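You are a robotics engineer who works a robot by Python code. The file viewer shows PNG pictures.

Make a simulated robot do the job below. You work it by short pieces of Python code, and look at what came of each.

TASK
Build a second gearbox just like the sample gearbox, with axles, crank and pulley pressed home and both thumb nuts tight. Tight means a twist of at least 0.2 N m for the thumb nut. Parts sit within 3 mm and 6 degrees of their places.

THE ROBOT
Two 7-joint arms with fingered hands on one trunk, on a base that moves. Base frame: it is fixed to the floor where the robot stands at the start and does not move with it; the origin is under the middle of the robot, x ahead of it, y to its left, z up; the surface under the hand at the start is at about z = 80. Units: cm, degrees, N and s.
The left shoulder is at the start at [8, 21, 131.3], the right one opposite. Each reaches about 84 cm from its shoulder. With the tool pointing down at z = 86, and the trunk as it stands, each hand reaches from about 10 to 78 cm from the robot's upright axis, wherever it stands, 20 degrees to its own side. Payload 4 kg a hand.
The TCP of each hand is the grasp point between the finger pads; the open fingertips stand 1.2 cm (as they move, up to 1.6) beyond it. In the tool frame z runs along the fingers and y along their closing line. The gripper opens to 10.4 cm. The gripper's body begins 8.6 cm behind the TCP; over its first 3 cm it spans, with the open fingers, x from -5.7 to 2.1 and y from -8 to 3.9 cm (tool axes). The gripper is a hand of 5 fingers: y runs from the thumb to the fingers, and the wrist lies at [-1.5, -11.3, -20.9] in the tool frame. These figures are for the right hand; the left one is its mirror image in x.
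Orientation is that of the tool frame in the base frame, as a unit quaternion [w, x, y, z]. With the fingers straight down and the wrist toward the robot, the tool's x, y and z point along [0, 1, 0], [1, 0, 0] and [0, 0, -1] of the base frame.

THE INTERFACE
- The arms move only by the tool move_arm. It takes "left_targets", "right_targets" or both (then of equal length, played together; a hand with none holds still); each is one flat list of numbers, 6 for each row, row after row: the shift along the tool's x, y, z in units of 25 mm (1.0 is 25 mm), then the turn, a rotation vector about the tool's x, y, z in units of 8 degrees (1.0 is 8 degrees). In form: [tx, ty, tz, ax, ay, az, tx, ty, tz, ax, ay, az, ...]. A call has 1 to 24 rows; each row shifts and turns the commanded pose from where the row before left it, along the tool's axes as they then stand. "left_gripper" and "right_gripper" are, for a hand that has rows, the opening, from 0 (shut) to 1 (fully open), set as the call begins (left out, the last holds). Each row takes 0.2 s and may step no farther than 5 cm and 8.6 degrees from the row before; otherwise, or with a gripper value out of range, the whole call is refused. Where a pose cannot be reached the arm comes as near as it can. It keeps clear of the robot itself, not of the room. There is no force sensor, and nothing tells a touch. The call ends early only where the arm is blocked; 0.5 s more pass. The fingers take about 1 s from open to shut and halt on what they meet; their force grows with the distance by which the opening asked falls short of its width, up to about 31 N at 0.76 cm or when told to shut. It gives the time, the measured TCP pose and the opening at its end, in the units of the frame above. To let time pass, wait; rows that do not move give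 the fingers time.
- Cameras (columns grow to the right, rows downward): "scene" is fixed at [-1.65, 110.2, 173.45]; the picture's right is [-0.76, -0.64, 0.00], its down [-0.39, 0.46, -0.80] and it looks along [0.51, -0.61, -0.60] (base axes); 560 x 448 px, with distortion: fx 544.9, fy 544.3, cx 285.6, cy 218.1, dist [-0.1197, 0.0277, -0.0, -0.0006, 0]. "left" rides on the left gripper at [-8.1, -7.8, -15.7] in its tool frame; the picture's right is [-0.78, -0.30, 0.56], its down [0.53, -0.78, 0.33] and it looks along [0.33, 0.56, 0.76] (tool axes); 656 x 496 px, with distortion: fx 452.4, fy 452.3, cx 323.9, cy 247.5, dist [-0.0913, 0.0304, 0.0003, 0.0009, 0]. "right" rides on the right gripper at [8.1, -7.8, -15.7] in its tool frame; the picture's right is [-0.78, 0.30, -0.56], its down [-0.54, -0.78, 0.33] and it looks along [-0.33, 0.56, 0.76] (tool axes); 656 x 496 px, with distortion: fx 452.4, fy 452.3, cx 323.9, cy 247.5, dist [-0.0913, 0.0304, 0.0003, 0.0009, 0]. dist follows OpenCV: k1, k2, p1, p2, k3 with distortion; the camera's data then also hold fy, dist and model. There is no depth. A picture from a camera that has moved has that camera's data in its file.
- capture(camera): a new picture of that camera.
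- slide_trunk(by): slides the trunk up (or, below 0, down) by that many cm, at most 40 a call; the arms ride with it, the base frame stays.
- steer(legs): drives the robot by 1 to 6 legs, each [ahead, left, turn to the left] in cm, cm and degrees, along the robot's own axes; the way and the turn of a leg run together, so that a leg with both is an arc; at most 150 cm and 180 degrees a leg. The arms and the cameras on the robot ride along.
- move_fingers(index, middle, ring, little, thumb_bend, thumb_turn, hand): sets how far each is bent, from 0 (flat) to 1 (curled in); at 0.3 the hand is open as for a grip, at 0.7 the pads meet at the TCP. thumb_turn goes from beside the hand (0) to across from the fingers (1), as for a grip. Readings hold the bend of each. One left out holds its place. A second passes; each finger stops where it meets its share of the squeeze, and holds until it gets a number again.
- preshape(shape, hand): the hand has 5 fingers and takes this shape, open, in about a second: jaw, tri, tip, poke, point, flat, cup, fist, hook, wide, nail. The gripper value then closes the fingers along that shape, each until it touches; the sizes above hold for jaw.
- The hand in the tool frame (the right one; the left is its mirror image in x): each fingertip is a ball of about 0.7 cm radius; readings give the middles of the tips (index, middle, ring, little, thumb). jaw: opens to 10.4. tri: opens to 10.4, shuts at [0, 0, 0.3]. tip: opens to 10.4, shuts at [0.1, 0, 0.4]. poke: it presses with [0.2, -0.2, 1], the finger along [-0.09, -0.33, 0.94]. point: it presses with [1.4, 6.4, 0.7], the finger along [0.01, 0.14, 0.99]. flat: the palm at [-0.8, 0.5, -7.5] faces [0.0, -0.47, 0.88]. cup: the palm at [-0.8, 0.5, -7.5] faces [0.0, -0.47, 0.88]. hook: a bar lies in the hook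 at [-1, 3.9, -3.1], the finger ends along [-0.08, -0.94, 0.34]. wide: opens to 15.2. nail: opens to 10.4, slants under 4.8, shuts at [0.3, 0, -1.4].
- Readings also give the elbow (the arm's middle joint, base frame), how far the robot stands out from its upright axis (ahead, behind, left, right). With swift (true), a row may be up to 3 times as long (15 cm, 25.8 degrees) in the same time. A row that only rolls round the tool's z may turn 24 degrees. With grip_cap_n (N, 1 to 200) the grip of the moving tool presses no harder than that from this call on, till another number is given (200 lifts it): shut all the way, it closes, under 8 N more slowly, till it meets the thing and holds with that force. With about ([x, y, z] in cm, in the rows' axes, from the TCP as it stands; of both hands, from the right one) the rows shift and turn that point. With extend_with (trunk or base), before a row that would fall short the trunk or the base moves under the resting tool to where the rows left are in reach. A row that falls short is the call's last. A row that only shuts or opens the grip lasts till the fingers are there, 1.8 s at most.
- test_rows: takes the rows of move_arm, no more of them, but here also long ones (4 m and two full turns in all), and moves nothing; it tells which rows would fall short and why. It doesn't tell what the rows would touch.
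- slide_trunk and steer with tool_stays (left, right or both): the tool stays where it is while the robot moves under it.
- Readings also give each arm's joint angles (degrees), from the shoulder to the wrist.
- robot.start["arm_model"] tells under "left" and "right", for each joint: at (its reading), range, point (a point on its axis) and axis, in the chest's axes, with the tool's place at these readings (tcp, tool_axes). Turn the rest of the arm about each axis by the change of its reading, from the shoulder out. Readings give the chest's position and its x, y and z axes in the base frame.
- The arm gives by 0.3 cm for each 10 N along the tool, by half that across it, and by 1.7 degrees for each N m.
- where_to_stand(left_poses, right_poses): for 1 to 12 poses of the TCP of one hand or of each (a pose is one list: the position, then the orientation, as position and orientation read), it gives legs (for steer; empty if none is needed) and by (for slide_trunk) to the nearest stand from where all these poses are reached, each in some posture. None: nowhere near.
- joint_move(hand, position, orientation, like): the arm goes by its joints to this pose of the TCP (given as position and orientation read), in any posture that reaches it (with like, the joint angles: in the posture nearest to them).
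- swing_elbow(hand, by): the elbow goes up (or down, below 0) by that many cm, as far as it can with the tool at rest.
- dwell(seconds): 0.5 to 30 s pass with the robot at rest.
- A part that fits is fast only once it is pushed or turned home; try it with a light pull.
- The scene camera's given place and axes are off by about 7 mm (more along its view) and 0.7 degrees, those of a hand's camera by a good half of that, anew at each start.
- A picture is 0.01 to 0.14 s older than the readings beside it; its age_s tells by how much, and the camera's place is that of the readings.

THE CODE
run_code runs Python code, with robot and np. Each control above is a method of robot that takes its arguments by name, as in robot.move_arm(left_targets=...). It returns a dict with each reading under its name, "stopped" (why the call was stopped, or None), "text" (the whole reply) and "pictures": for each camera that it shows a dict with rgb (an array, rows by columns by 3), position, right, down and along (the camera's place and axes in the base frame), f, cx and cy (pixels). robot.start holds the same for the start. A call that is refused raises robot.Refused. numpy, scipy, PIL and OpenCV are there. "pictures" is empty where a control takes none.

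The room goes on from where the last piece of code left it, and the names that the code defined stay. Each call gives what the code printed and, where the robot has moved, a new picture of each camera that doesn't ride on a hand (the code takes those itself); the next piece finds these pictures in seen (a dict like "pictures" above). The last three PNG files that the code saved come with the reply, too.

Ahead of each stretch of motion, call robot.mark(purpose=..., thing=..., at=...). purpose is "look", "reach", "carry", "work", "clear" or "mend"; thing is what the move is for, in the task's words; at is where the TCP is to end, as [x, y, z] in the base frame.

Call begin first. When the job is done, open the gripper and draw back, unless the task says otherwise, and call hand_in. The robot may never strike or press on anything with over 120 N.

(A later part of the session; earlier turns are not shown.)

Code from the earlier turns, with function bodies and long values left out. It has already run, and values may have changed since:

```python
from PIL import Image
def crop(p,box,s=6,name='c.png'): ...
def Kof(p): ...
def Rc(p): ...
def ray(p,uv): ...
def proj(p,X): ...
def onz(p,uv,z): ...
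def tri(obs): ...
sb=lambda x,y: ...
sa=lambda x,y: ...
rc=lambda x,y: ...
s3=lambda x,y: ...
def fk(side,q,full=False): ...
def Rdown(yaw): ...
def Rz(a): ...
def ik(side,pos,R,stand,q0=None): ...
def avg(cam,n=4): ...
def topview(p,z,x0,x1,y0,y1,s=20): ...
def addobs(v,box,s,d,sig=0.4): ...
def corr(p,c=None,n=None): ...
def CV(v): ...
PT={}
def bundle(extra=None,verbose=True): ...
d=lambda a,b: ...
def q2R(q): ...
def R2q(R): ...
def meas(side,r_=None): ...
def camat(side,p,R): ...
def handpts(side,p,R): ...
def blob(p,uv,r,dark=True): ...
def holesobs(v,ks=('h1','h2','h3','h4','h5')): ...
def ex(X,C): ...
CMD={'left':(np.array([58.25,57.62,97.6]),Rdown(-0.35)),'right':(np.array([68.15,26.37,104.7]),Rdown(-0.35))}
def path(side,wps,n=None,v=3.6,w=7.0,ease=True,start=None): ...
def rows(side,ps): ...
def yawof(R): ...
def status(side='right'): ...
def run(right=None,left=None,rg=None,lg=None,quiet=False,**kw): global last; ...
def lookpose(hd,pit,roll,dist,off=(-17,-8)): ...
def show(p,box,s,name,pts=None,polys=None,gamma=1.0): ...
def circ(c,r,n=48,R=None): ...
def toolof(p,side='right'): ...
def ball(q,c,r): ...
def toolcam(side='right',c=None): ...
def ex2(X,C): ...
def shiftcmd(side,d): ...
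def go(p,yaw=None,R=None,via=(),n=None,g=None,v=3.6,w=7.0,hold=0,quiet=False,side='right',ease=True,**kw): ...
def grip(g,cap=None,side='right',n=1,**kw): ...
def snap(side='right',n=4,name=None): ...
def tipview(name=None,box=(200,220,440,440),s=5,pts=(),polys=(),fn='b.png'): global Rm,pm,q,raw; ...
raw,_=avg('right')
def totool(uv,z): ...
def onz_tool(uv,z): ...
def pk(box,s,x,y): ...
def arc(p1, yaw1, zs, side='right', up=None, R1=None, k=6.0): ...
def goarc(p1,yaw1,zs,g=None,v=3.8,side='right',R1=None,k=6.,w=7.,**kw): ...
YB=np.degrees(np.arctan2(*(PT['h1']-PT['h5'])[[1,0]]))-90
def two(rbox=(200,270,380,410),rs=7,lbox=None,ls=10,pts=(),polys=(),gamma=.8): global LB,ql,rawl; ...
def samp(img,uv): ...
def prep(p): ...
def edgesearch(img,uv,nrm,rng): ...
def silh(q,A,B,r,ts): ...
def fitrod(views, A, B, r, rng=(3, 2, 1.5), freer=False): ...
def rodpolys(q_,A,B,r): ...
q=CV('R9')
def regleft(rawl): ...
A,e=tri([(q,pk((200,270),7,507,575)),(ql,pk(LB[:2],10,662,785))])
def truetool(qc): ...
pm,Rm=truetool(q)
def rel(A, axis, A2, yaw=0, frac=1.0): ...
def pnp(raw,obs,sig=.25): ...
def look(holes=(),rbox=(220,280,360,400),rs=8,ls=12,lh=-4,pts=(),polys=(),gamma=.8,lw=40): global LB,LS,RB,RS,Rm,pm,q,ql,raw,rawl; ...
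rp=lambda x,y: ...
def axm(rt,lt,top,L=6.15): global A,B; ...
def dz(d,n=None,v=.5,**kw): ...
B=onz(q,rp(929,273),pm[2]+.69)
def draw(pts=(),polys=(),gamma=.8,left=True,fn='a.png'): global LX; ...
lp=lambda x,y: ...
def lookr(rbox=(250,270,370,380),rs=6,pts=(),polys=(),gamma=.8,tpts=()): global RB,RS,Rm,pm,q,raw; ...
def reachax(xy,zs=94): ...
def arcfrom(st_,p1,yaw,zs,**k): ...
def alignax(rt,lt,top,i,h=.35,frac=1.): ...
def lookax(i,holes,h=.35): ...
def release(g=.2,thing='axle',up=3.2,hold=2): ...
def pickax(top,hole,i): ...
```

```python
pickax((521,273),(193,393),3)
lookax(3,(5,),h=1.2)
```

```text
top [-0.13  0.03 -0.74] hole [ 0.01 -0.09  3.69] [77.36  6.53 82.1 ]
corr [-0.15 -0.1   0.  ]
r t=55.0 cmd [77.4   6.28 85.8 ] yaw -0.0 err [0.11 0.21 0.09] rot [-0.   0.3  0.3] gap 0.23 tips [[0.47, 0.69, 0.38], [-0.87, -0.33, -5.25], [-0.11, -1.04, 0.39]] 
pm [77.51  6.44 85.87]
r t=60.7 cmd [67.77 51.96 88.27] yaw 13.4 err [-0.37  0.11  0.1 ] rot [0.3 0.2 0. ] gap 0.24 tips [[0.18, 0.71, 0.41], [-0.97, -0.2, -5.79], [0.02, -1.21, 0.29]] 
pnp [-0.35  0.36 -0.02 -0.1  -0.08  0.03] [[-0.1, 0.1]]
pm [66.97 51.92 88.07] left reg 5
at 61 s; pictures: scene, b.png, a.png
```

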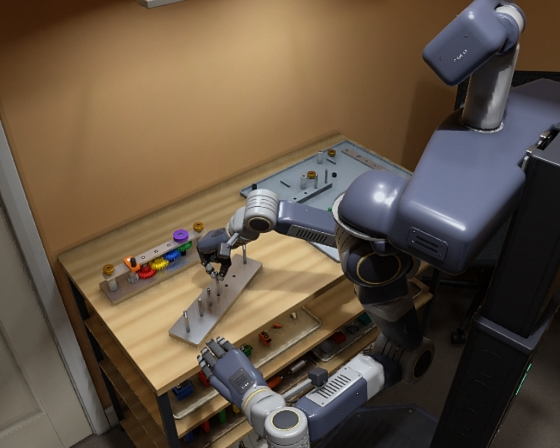

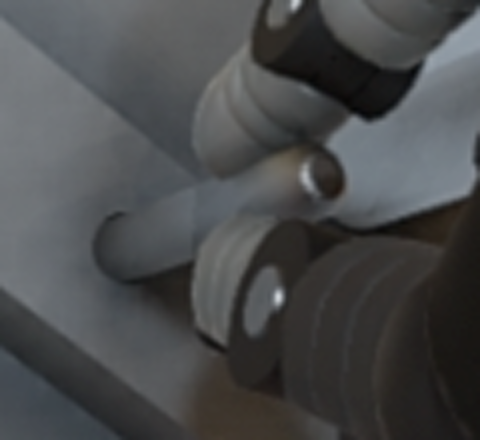

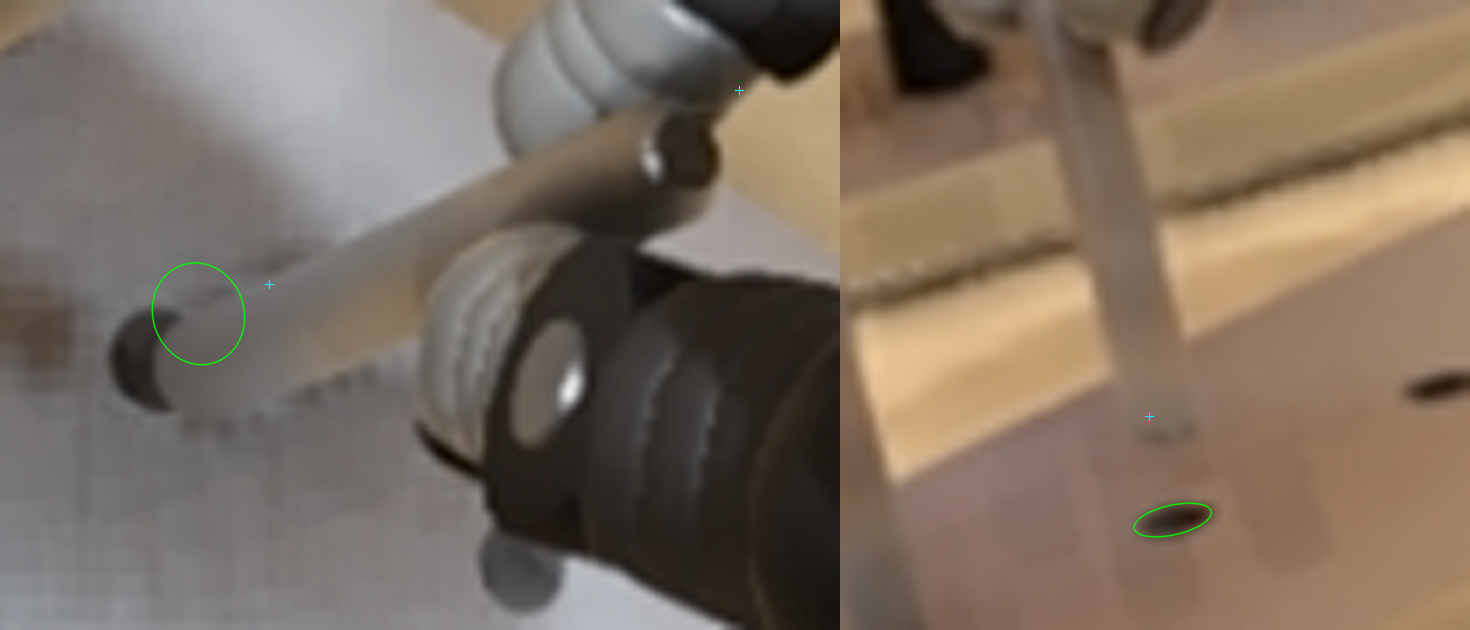

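```python
def repnp(d_):
    global q,pm,Rm
    q,x,e=pnp(raw,[(PT[k] if isinstance(k,str) else np.array(k),rp(*uv)) for k,uv in d_.items()],.35);pm,Rm=truetool(q);print('pnp',x,e.round(1).tolist(),'pm',pm)
repnp({'h3':(157,360),'h4':(521,565)})
alignax((208,368),(1162,424),(686,150),3)
lookax(3,())
```

```text
pnp [-0.04  0.02 -0.01 -0.01 -0.04 -0.01] [[-0.1, 0.2], [0.0, -0.1]] pm [67.37 51.95 88.35]
tip [67.23 51.98 82.8 ] [[-0.2, -0.3], [0.2, -0.1]] top [67.54 52.01 88.95] tool [ 0.04 -0.12  5.55] [ 0.03  0.18 -0.6 ] tilt [2.87 0.3 ]
move [ 0.01  0.   -0.84]
r t=61.7 cmd [67.78 51.96 87.43] yaw 13.5 err [-0.32  0.12 -0.09] rot [0.2 0.2 0. ] gap 0.26 tips [[0.11, 0.73, 0.34], [-0.97, -0.2, -5.79], [0.06, -1.02, 0.28]] 
pm [67.38 51.98 87.38] left reg 9
at 62 s; pictures: scene, a.png
```

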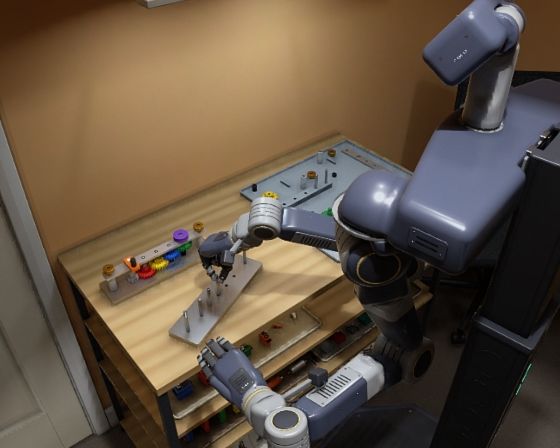

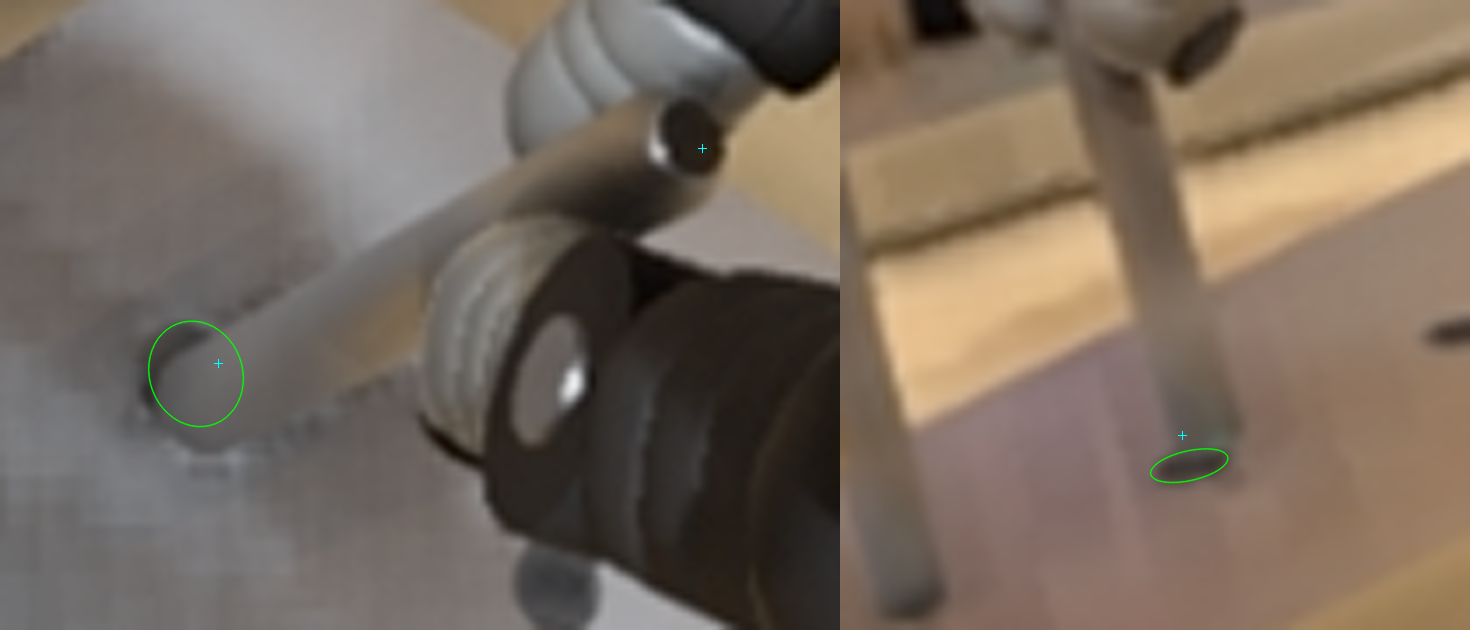

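```python
repnp({'h3':(189,379),'h4':(556,590)})
alignax((210,392),(1204,432),(693,137),3,h=.25,frac=0)
lookax(3,(),h=.25)
```

```text
pnp [ 0.05 -0.04 -0.01  0.03  0.04 -0.03] [[-0.3, 0.0], [0.7, -0.1]] pm [67.43 51.97 87.44]
tip [67.38 51.87 81.97] [[0.4, 0.6], [-0.4, 0.1]] top [67.62 52.07 88.12] tool [-0.07 -0.34  5.46] [ 0.05  0.24 -0.67] tilt [2.25 1.88]
move [ 0.14  0.15 -0.11]
r t=62.4 cmd [67.92 52.11 87.32] yaw 13.5 err [-0.27  0.1   0.01] rot [ 0.1  0.2 -0.1] gap 0.27 tips [[0.11, 0.73, 0.34], [-0.97, -0.2, -5.79], [0.06, -1.02, 0.28]] 
pm [67.5  52.1  87.32] left reg 9
at 62 s; pictures: scene, a.png
```

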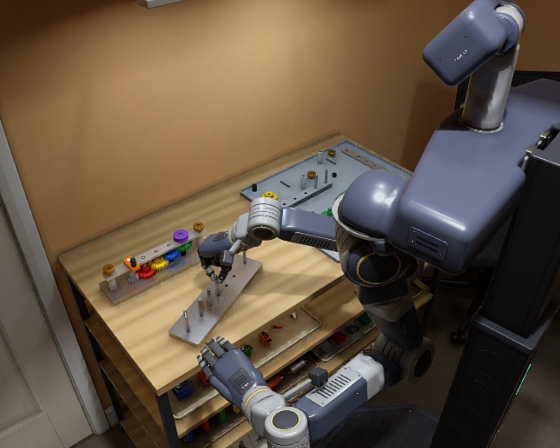

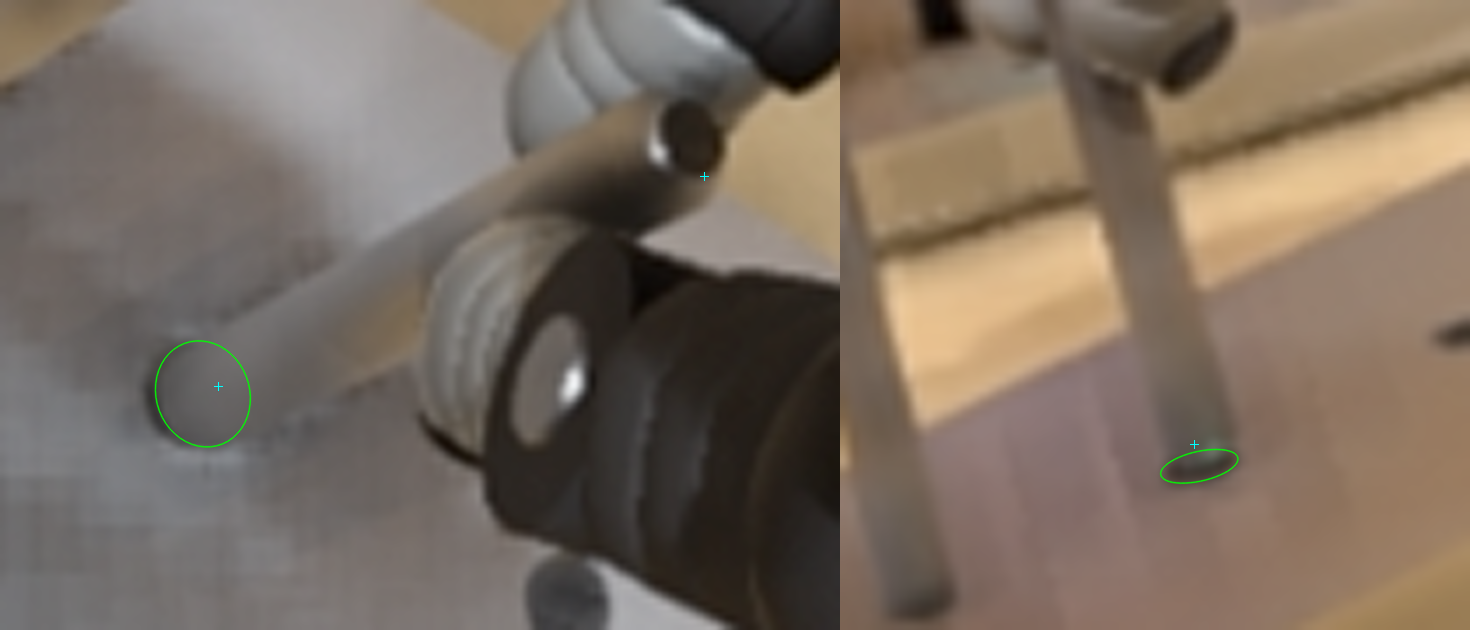

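```python
def insertax(lean=(0,0),h=.25):
    c,R=CMD['right'];L=np.r_[lean,0];robot.mark(purpose='work',thing='axle',at=(c-L-[0,0,1.05+h]).tolist())
    run(right=[(c+[0,0,-z]-L*f,R) for z,f in ((h*.8,0),(h+.2,.05),(h+.45,.4),(h+.75,.8),(h+1.05,1))])
insertax((.22,.18));lookax(3,(),h=-1)
```

```text
r t=63.7 cmd [67.7  51.93 86.02] yaw 13.5 err [-0.22  0.02  0.08] rot [0.2 0.2 0. ] gap 0.08 tips [[0.1, 0.72, 0.47], [-0.97, -0.2, -5.79], [0.03, -1.12, 0.26]] 
pm [67.41 52.16 86.1 ] left reg 8
at 64 s; pictures: scene, a.png
```

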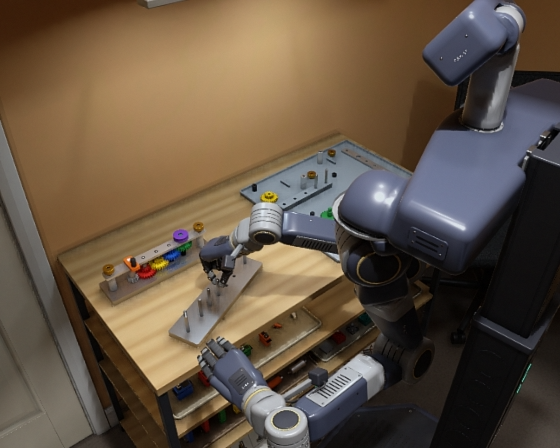

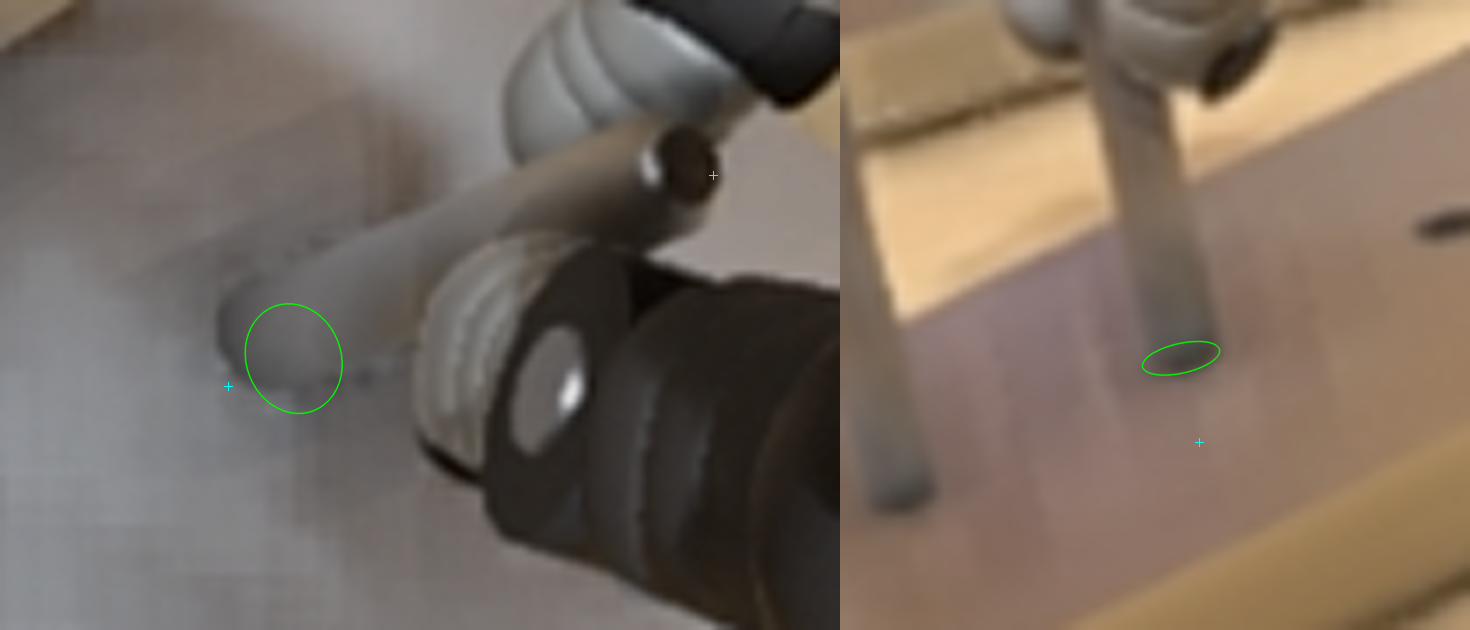

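```python
release();OFFP=np.array([.05,.12,0])
reachax((76.9,2.3),93)
```

```text
r t=66.3 cmd [67.7  51.93 89.22] yaw 13.5 err [-0.27  0.13  0.01] rot [ 0.1  0.2 -0.1] gap 2.06 tips [[-0.02, 1.64, 0.38], [-0.77, -0.44, -4.79], [-0.03, -1.88, 0.25]] 
r t=70.8 cmd [76.85  2.13 85.8 ] yaw -0.0 err [-0.09  0.37  0.15] rot [-0.  -0.   0.3] gap 2.06 tips [[-0.02, 1.64, 0.38], [-0.77, -0.44, -4.79], [-0.03, -1.88, 0.25]] 
pm [76.89  2.39 85.97]
at 71 s; pictures: scene, a.png
```

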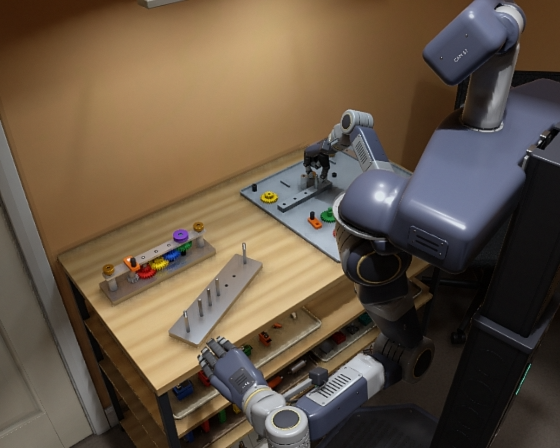

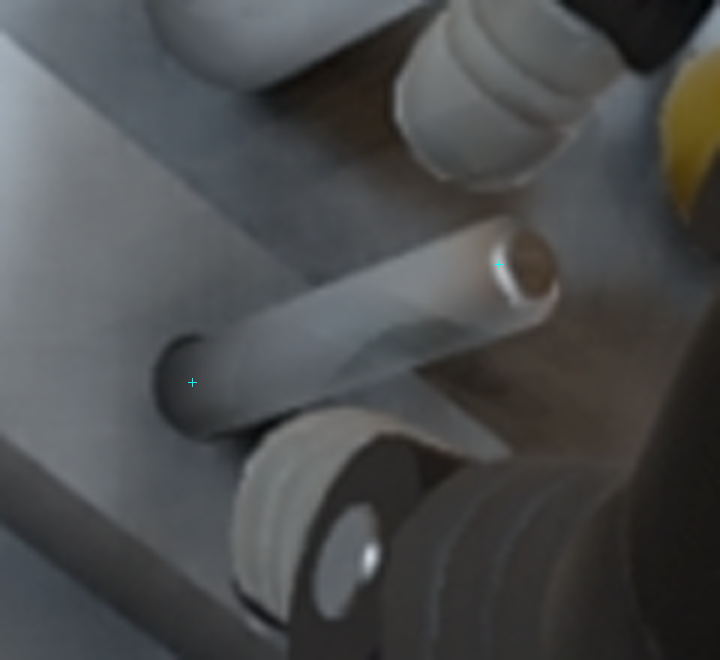

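```python
pm[2]=85.88
pickax((529,263),(200,386),4)
lookax(4,(),h=1.2)
```

```text
top [-0.22  0.18 -0.65] hole [-0.06  0.04  3.78] [76.93  2.34 82.1 ]
corr [-0.02 -0.18 -0.  ]
r t=72.9 cmd [76.83  1.95 85.8 ] yaw -0.0 err [-0.12  0.24  0.02] rot [-0.  -0.   0.3] gap 0.41 tips [[0.24, 0.9, 0.47], [-0.84, -0.33, -5.29], [-0.02, -0.71, 0.25]] 
pm [76.76  2.14 86.03]
r t=77.9 cmd [68.61 48.46 88.27] yaw 13.4 err [-0.36  0.38  0.12] rot [-0.5  0.1  0.4] gap 0.44 tips [[0.06, 0.94, 0.39], [-0.75, -0.33, -5.72], [0.17, -0.75, 0.27]] 
pm [68.38 48.62 88.5 ] left reg 5
at 78 s; pictures: scene, b.png, a.png
```

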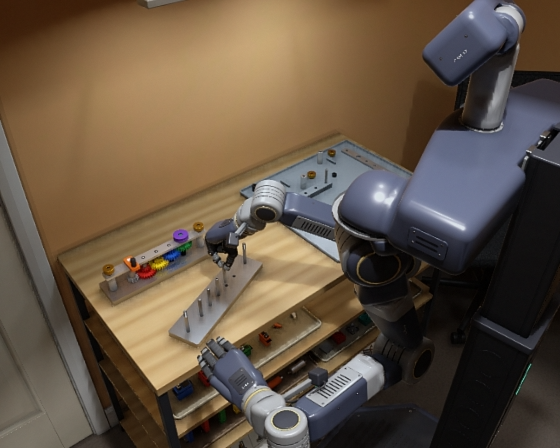

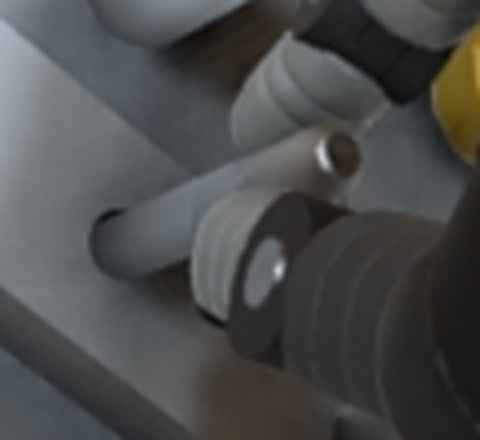

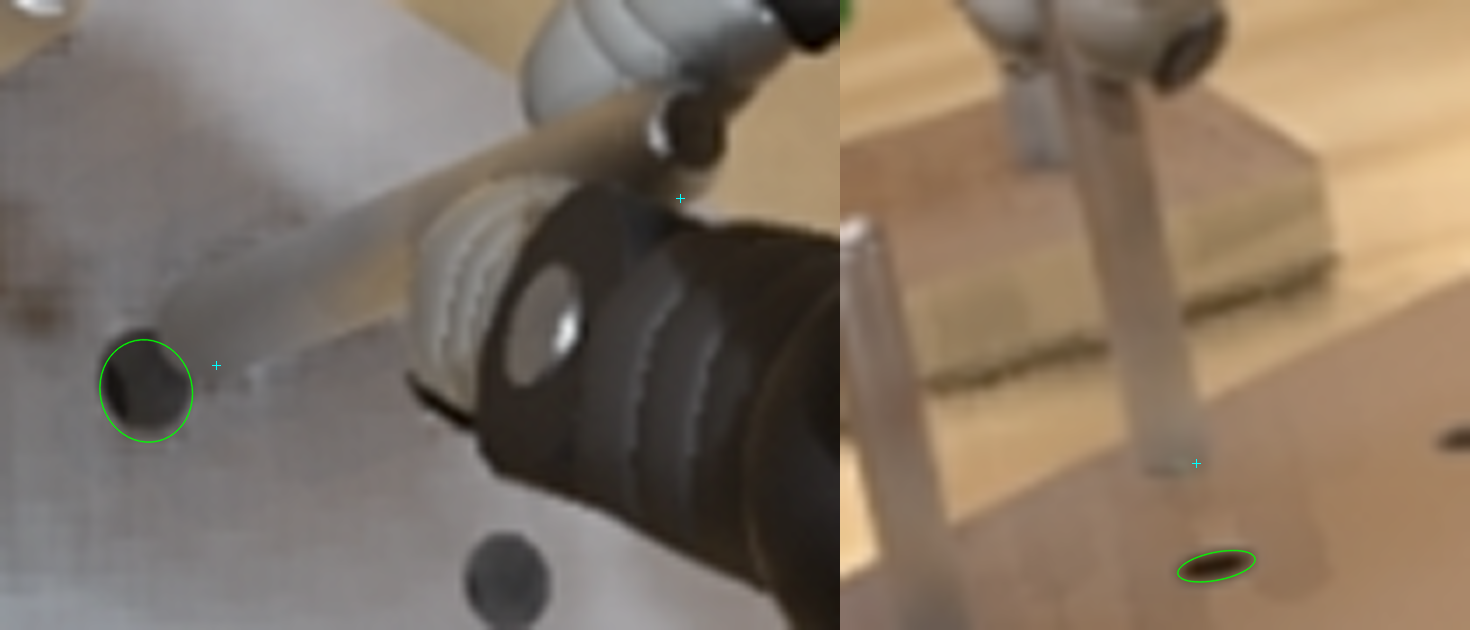

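```python
repnp({'h4':(143,379),'h5':(507,581)})
alignax((210,334),(1172,458),(693,130),4,h=.3)
lookax(4,(),h=.3)
```

```text
pnp [ 0.01  0.07 -0.   -0.06  0.01  0.01] [[0.2, -0.1], [-0.1, 0.2]] pm [68.33 48.55 88.49]
tip [68.41 48.69 82.94] [[-0.4, -0.7], [0.4, -0.1]] top [68.63 48.66 89.09] tool [0.15 0.13 5.54] [ 0.03  0.32 -0.61] tilt [ 2.1  -0.31]
move [-0.25 -0.15 -1.03]
r t=79.2 cmd [68.35 48.31 87.24] yaw 13.5 err [-0.35  0.08  0.09] rot [-0.1  0.2  0.2] gap 0.43 tips [[0.14, 0.86, 0.38], [-0.75, -0.33, -5.72], [0.17, -0.75, 0.27]] 
pm [68.   48.45 87.47] left reg 9
at 79 s; pictures: scene, a.png
```

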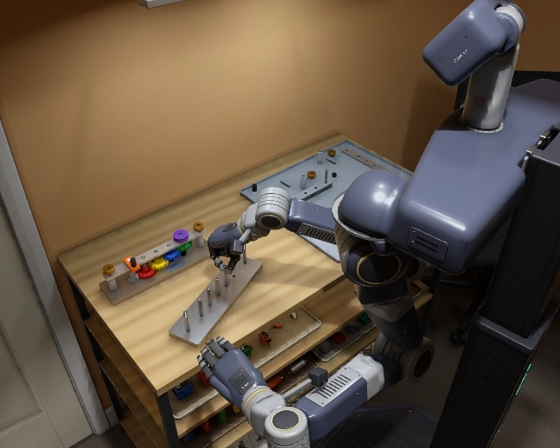

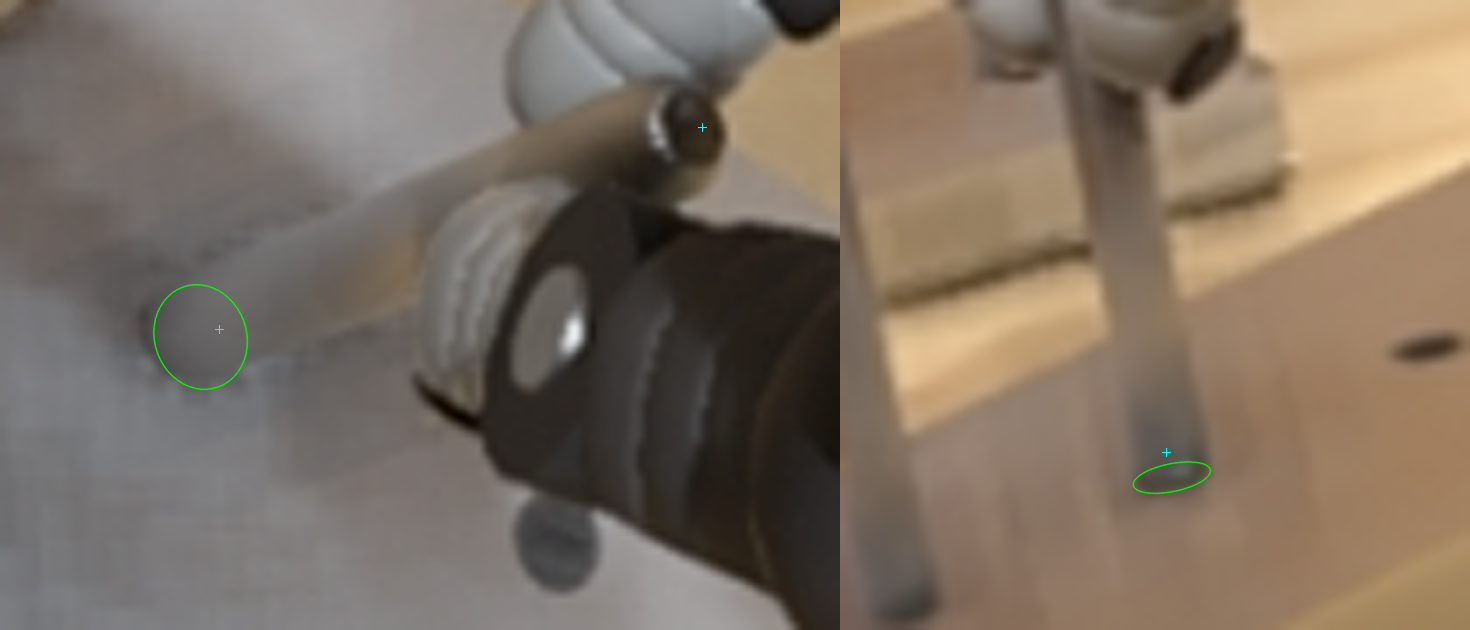

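```python
insertax((0,0),h=.28);lookax(4,(),h=-1)
```

```text
r t=80.4 cmd [68.35 48.31 85.91] yaw 13.5 err [-0.06  0.24  0.99] rot [ 0.4 -0.5  0.2] gap 0.52 tips [[0.21, 0.98, 0.39], [-0.75, -0.33, -5.72], [0.08, -0.66, 0.13]] 
pm [68.16 48.51 86.91] left reg 8
at 80 s; pictures: scene, a.png
```

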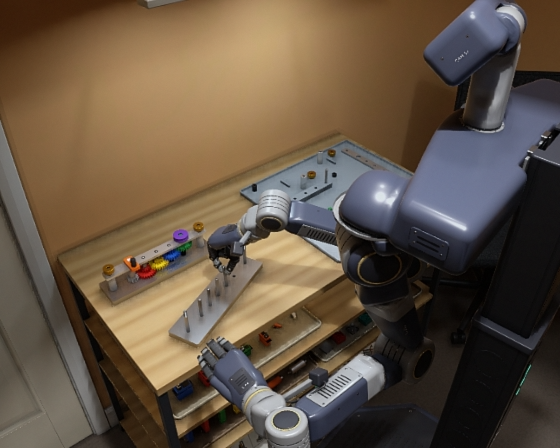

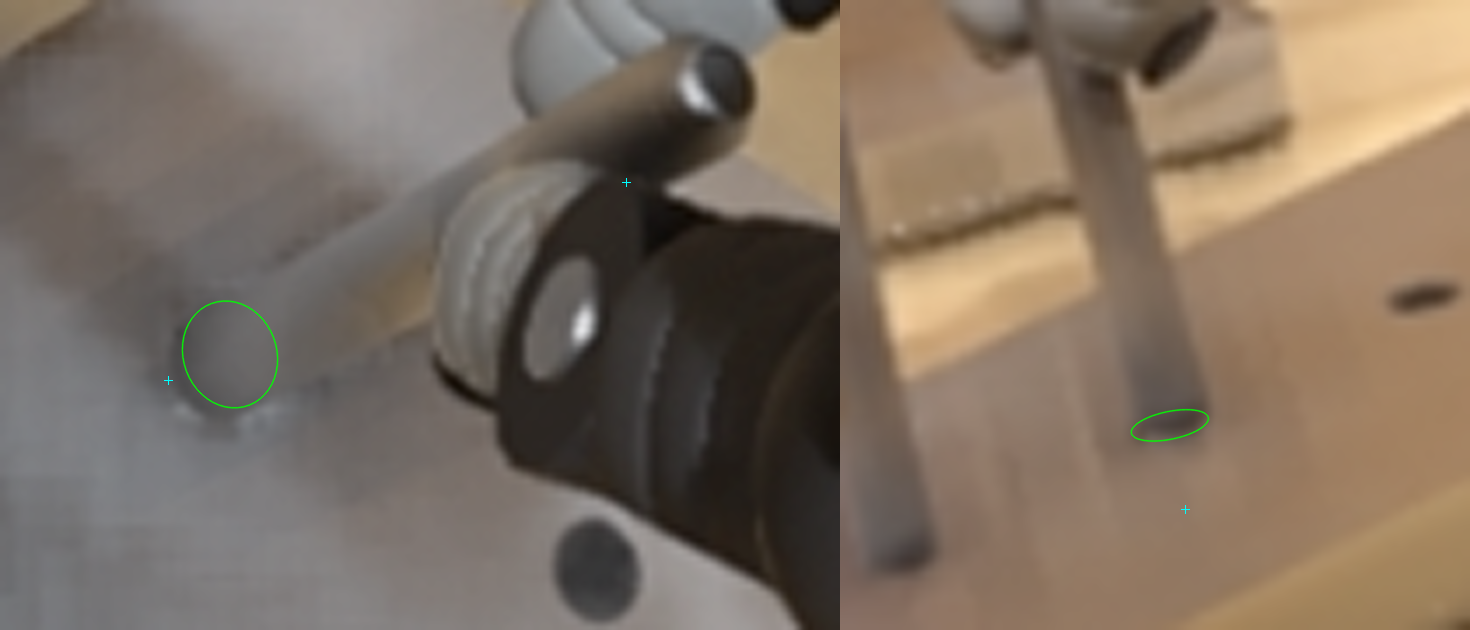

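```python
repnp({'h5':(597,570)});axm((228,360),(1171,417),(718,80));print(A-PT['h4'])
robot.mark(purpose='mend',thing='axle',at=(CMD['right'][0]+[0,0,1.3]).tolist())
dz(1.3,n=3)
look(rbox=(245,290,355,380),rs=8,ls=14,lw=25,lh=-5,polys=[circ(PT['h4'],.4)],gamma=1)
```

```text
pnp [ 0.05 -0.01  0.    0.    0.04 -0.01] [[0.1, -0.0]] pm [68.19 48.47 86.95]
tip [68.32 48.48 81.71] [[-0.1, -0.2], [0.1, -0.0]] top [68.64 48.72 87.86] tool [ 0.03 -0.12  5.24] [ 0.13  0.54 -0.89] tilt [3.07 2.22]
[-0.04 -0.03  0.1 ]
r t=81.3 cmd [68.35 48.31 87.21] yaw 13.5 err [-0.3   0.1  -0.13] rot [-0.3  0.1  0.2] gap 0.47 tips [[0.21, 0.98, 0.39], [-0.75, -0.33, -5.72], [0.08, -0.65, 0.27]] 
pm [68.2  48.45 87.06] left reg 8
at 81 s; pictures: scene, a.png
```

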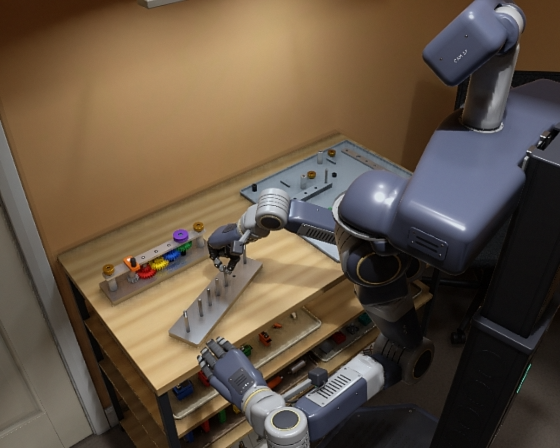

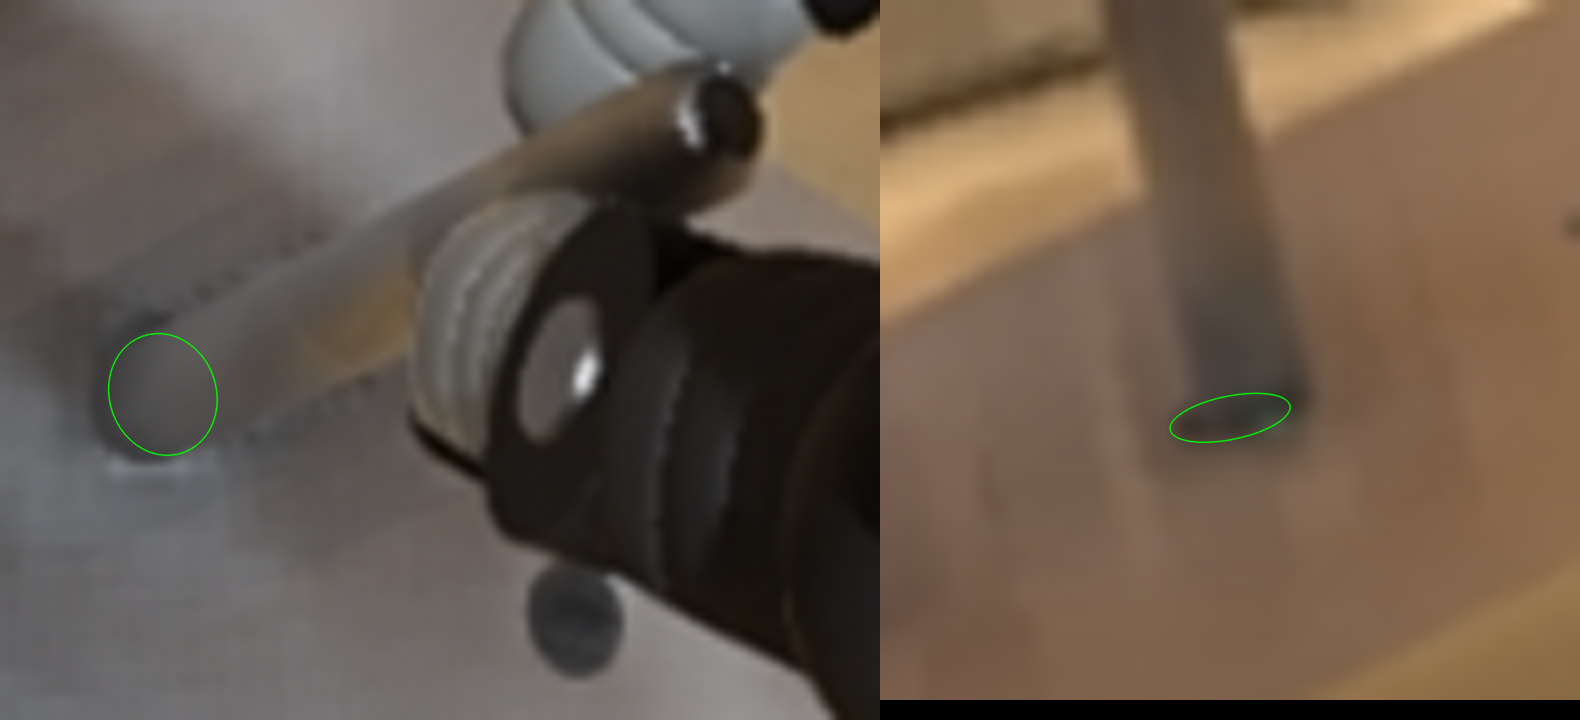

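```python
repnp({'h5':(575,620)});axm((154,399),(1246,403),(725,118));print(A-PT['h4'])
c,R=CMD['right'];d_=(PT['h4']-A)*[1,1,0];print(d_)
robot.mark(purpose='work',thing='axle',at=(c+d_-[0,0,.6]).tolist())
run(right=[(c+d_,R),(c+d_-[0,0,.2],R),(c+d_-[0,0,.4],R),(c+d_-[0,0,.6],R)])
look(rbox=(245,290,355,380),rs=7,ls=12,lw=25,lh=-5,polys=[circ(PT['h4'],.4)],gamma=1)
```

```text
pnp [ 0.07  0.1  -0.02 -0.07  0.05 -0.01] [[0.1, 0.1]] pm [68.15 48.3  87.08]
tip [68.19 48.43 81.75] [[-0.2, -0.3], [0.2, -0.1]] top [68.48 48.52 87.9 ] tool [ 0.2  -0.09  5.33] [ 0.12  0.4  -0.81] tilt [2.72 0.8 ]
[-0.17 -0.08  0.13]
[ 0.17  0.08 -0.  ]
r t=82.3 cmd [68.53 48.38 86.61] yaw 13.5 err [-0.27  0.01 -0.02] rot [-0.3  0.1  0.2] gap 0.47 tips [[0.17, 0.93, 0.39], [-0.75, -0.33, -5.72], [0.03, -0.79, 0.24]] 
pm [68.33 48.36 86.68] left reg 9
at 82 s; pictures: scene, a.png
```

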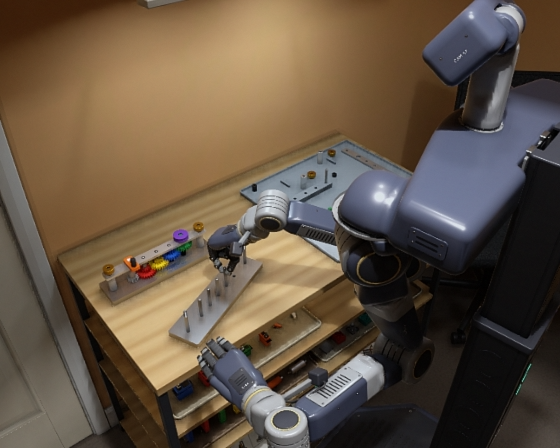

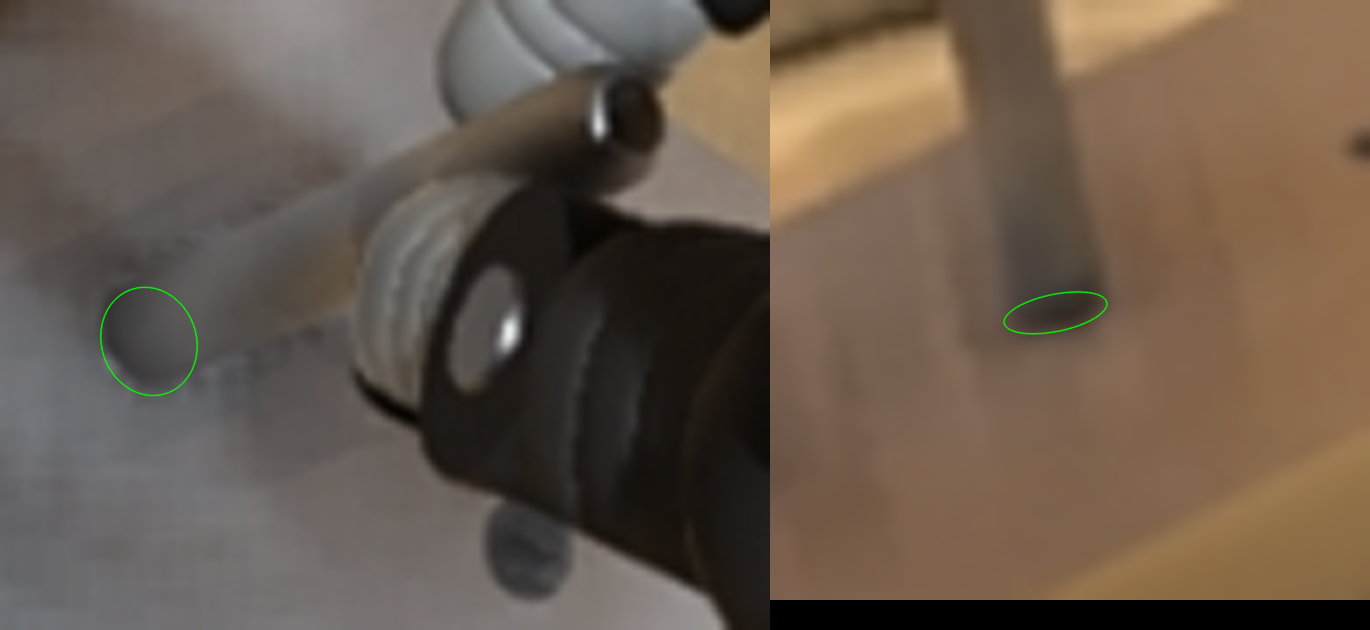

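```python
c,R=CMD['right'];go(c+[-.2,-.05,-.7],n=3,ease=False)
assert meas('right')[0][2]-CMD['right'][0][2]<.45
release();OFFP=np.array([.0,.22,0.05])
reachax((76.4,-1.85),93)
```

```text
r t=83.2 cmd [68.33 48.33 85.91] yaw 13.5 err [-0.24  0.01  0.12] rot [-0.2 -0.   0.2] gap 0.47 tips [[0.17, 0.93, 0.39], [-0.75, -0.33, -5.72], [0.03, -0.79, 0.24]] 
r t=85.6 cmd [68.33 48.33 89.11] yaw 13.5 err [-0.33  0.12 -0.06] rot [-0.3  0.1  0.2] gap 2.11 tips [[0.03, 1.68, 0.43], [-0.81, -0.36, -4.64], [-0.04, -1.89, 0.27]] 
r t=89.7 cmd [76.4  -2.12 85.75] yaw -0.0 err [-0.26  0.   -0.21] rot [ 0.1 -0.1  0.3] gap 2.11 tips [[0.03, 1.68, 0.43], [-0.81, -0.36, -4.64], [-0.04, -1.89, 0.27]] 
pm [76.32 -2.16 85.75]
at 90 s; pictures: scene, a.png
```

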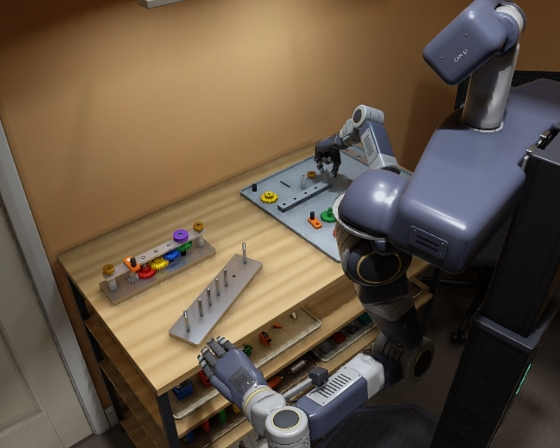

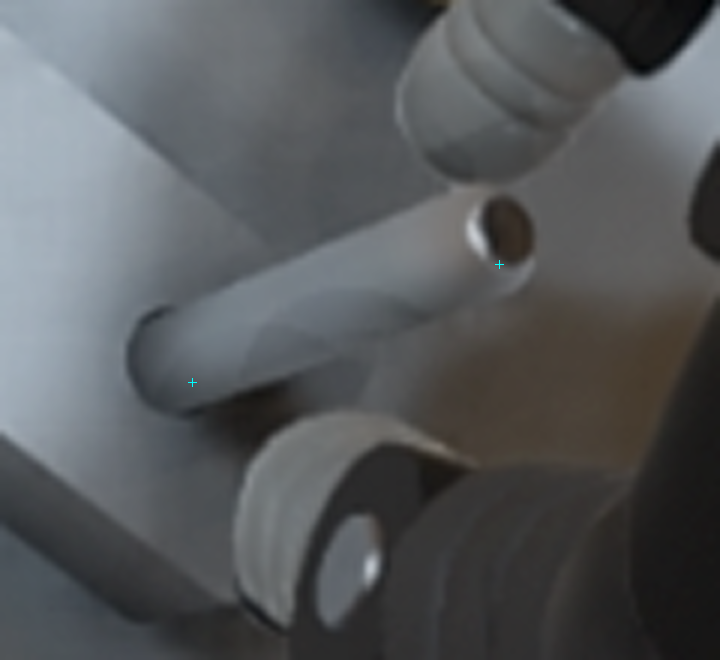

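```python
pickax((505,230),(173,360),5)
lookax(5,(),h=1.2)
```

```text
top [ 0.11  0.23 -0.78] hole [0.3  0.06 3.65] [76.38 -1.86 82.1 ]
corr [0.01 0.16 0.  ]
r t=92.4 cmd [76.41 -1.96 85.75] yaw -0.0 err [-0.2  -0.01 -0.02] rot [-0.1 -0.1  0.3] gap 0.47 tips [[0.11, 0.78, 0.4], [-0.99, -0.46, -5.18], [-0.04, -0.87, 0.23]] 
pm [76.32 -1.99 85.68]
r t=97.8 cmd [69.45 44.96 88.27] yaw 13.4 err [-0.21  0.33  0.09] rot [0.1 0.3 0.2] gap 0.35 tips [[0.18, 0.73, 0.45], [-0.87, -0.24, -5.78], [0.07, -0.97, 0.35]] 
pm [69.11 45.21 88.46] left reg 6
at 98 s; pictures: scene, b.png, a.png
```

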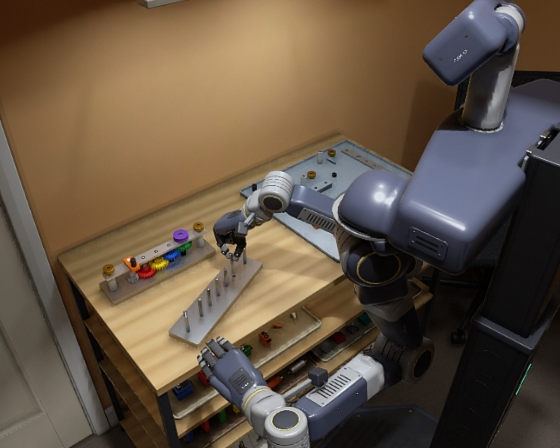

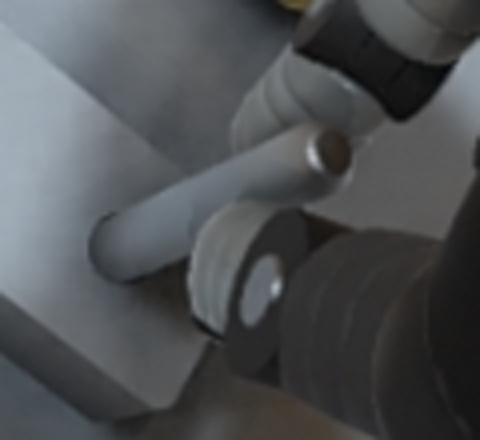

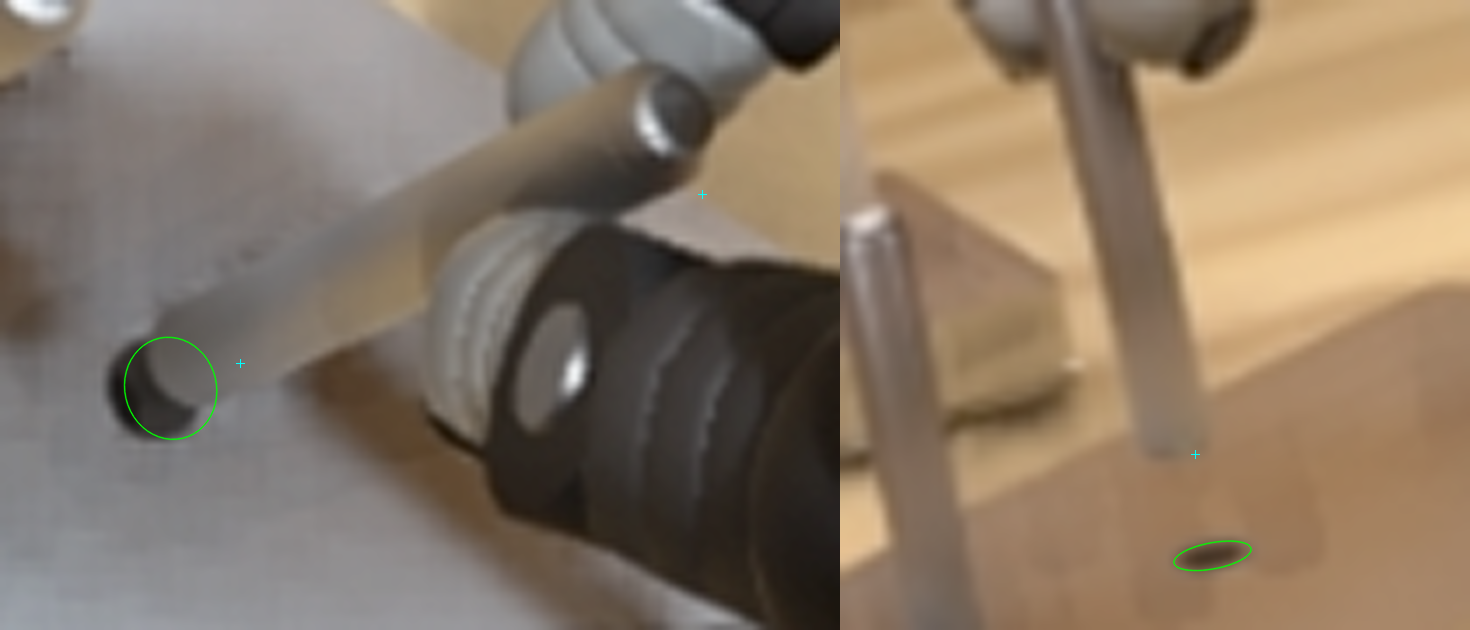

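```python
repnp({'h5':(154,389)})
alignax((200,350),(1171,441),(677,112),5,h=.3)
look(rbox=(245,290,355,380),rs=8,ls=14,lw=25,lh=-5,polys=[circ(PT['h5'],.4)],gamma=1)
```

```text
pnp [ 0.1  -0.01  0.01  0.01  0.06 -0.01] [[0.1, -0.0]] pm [69.18 45.14 88.52]
tip [69.02 45.32 83.12] [[-0.2, -0.4], [0.2, -0.1]] top [69.4  45.44 89.27] tool [ 0.21 -0.08  5.4 ] [ 0.24  0.28 -0.75] tilt [3.53 1.14]
move [-0.16 -0.42 -1.21]
r t=98.8 cmd [69.29 44.54 87.06] yaw 13.4 err [-0.42  0.02  0.13] rot [-0.3  0.2  0.1] gap 0.35 tips [[0.18, 0.73, 0.45], [-0.87, -0.24, -5.78], [0.07, -0.97, 0.35]] 
pm [68.92 44.58 87.06] left reg 10
at 99 s; pictures: scene, a.png
```

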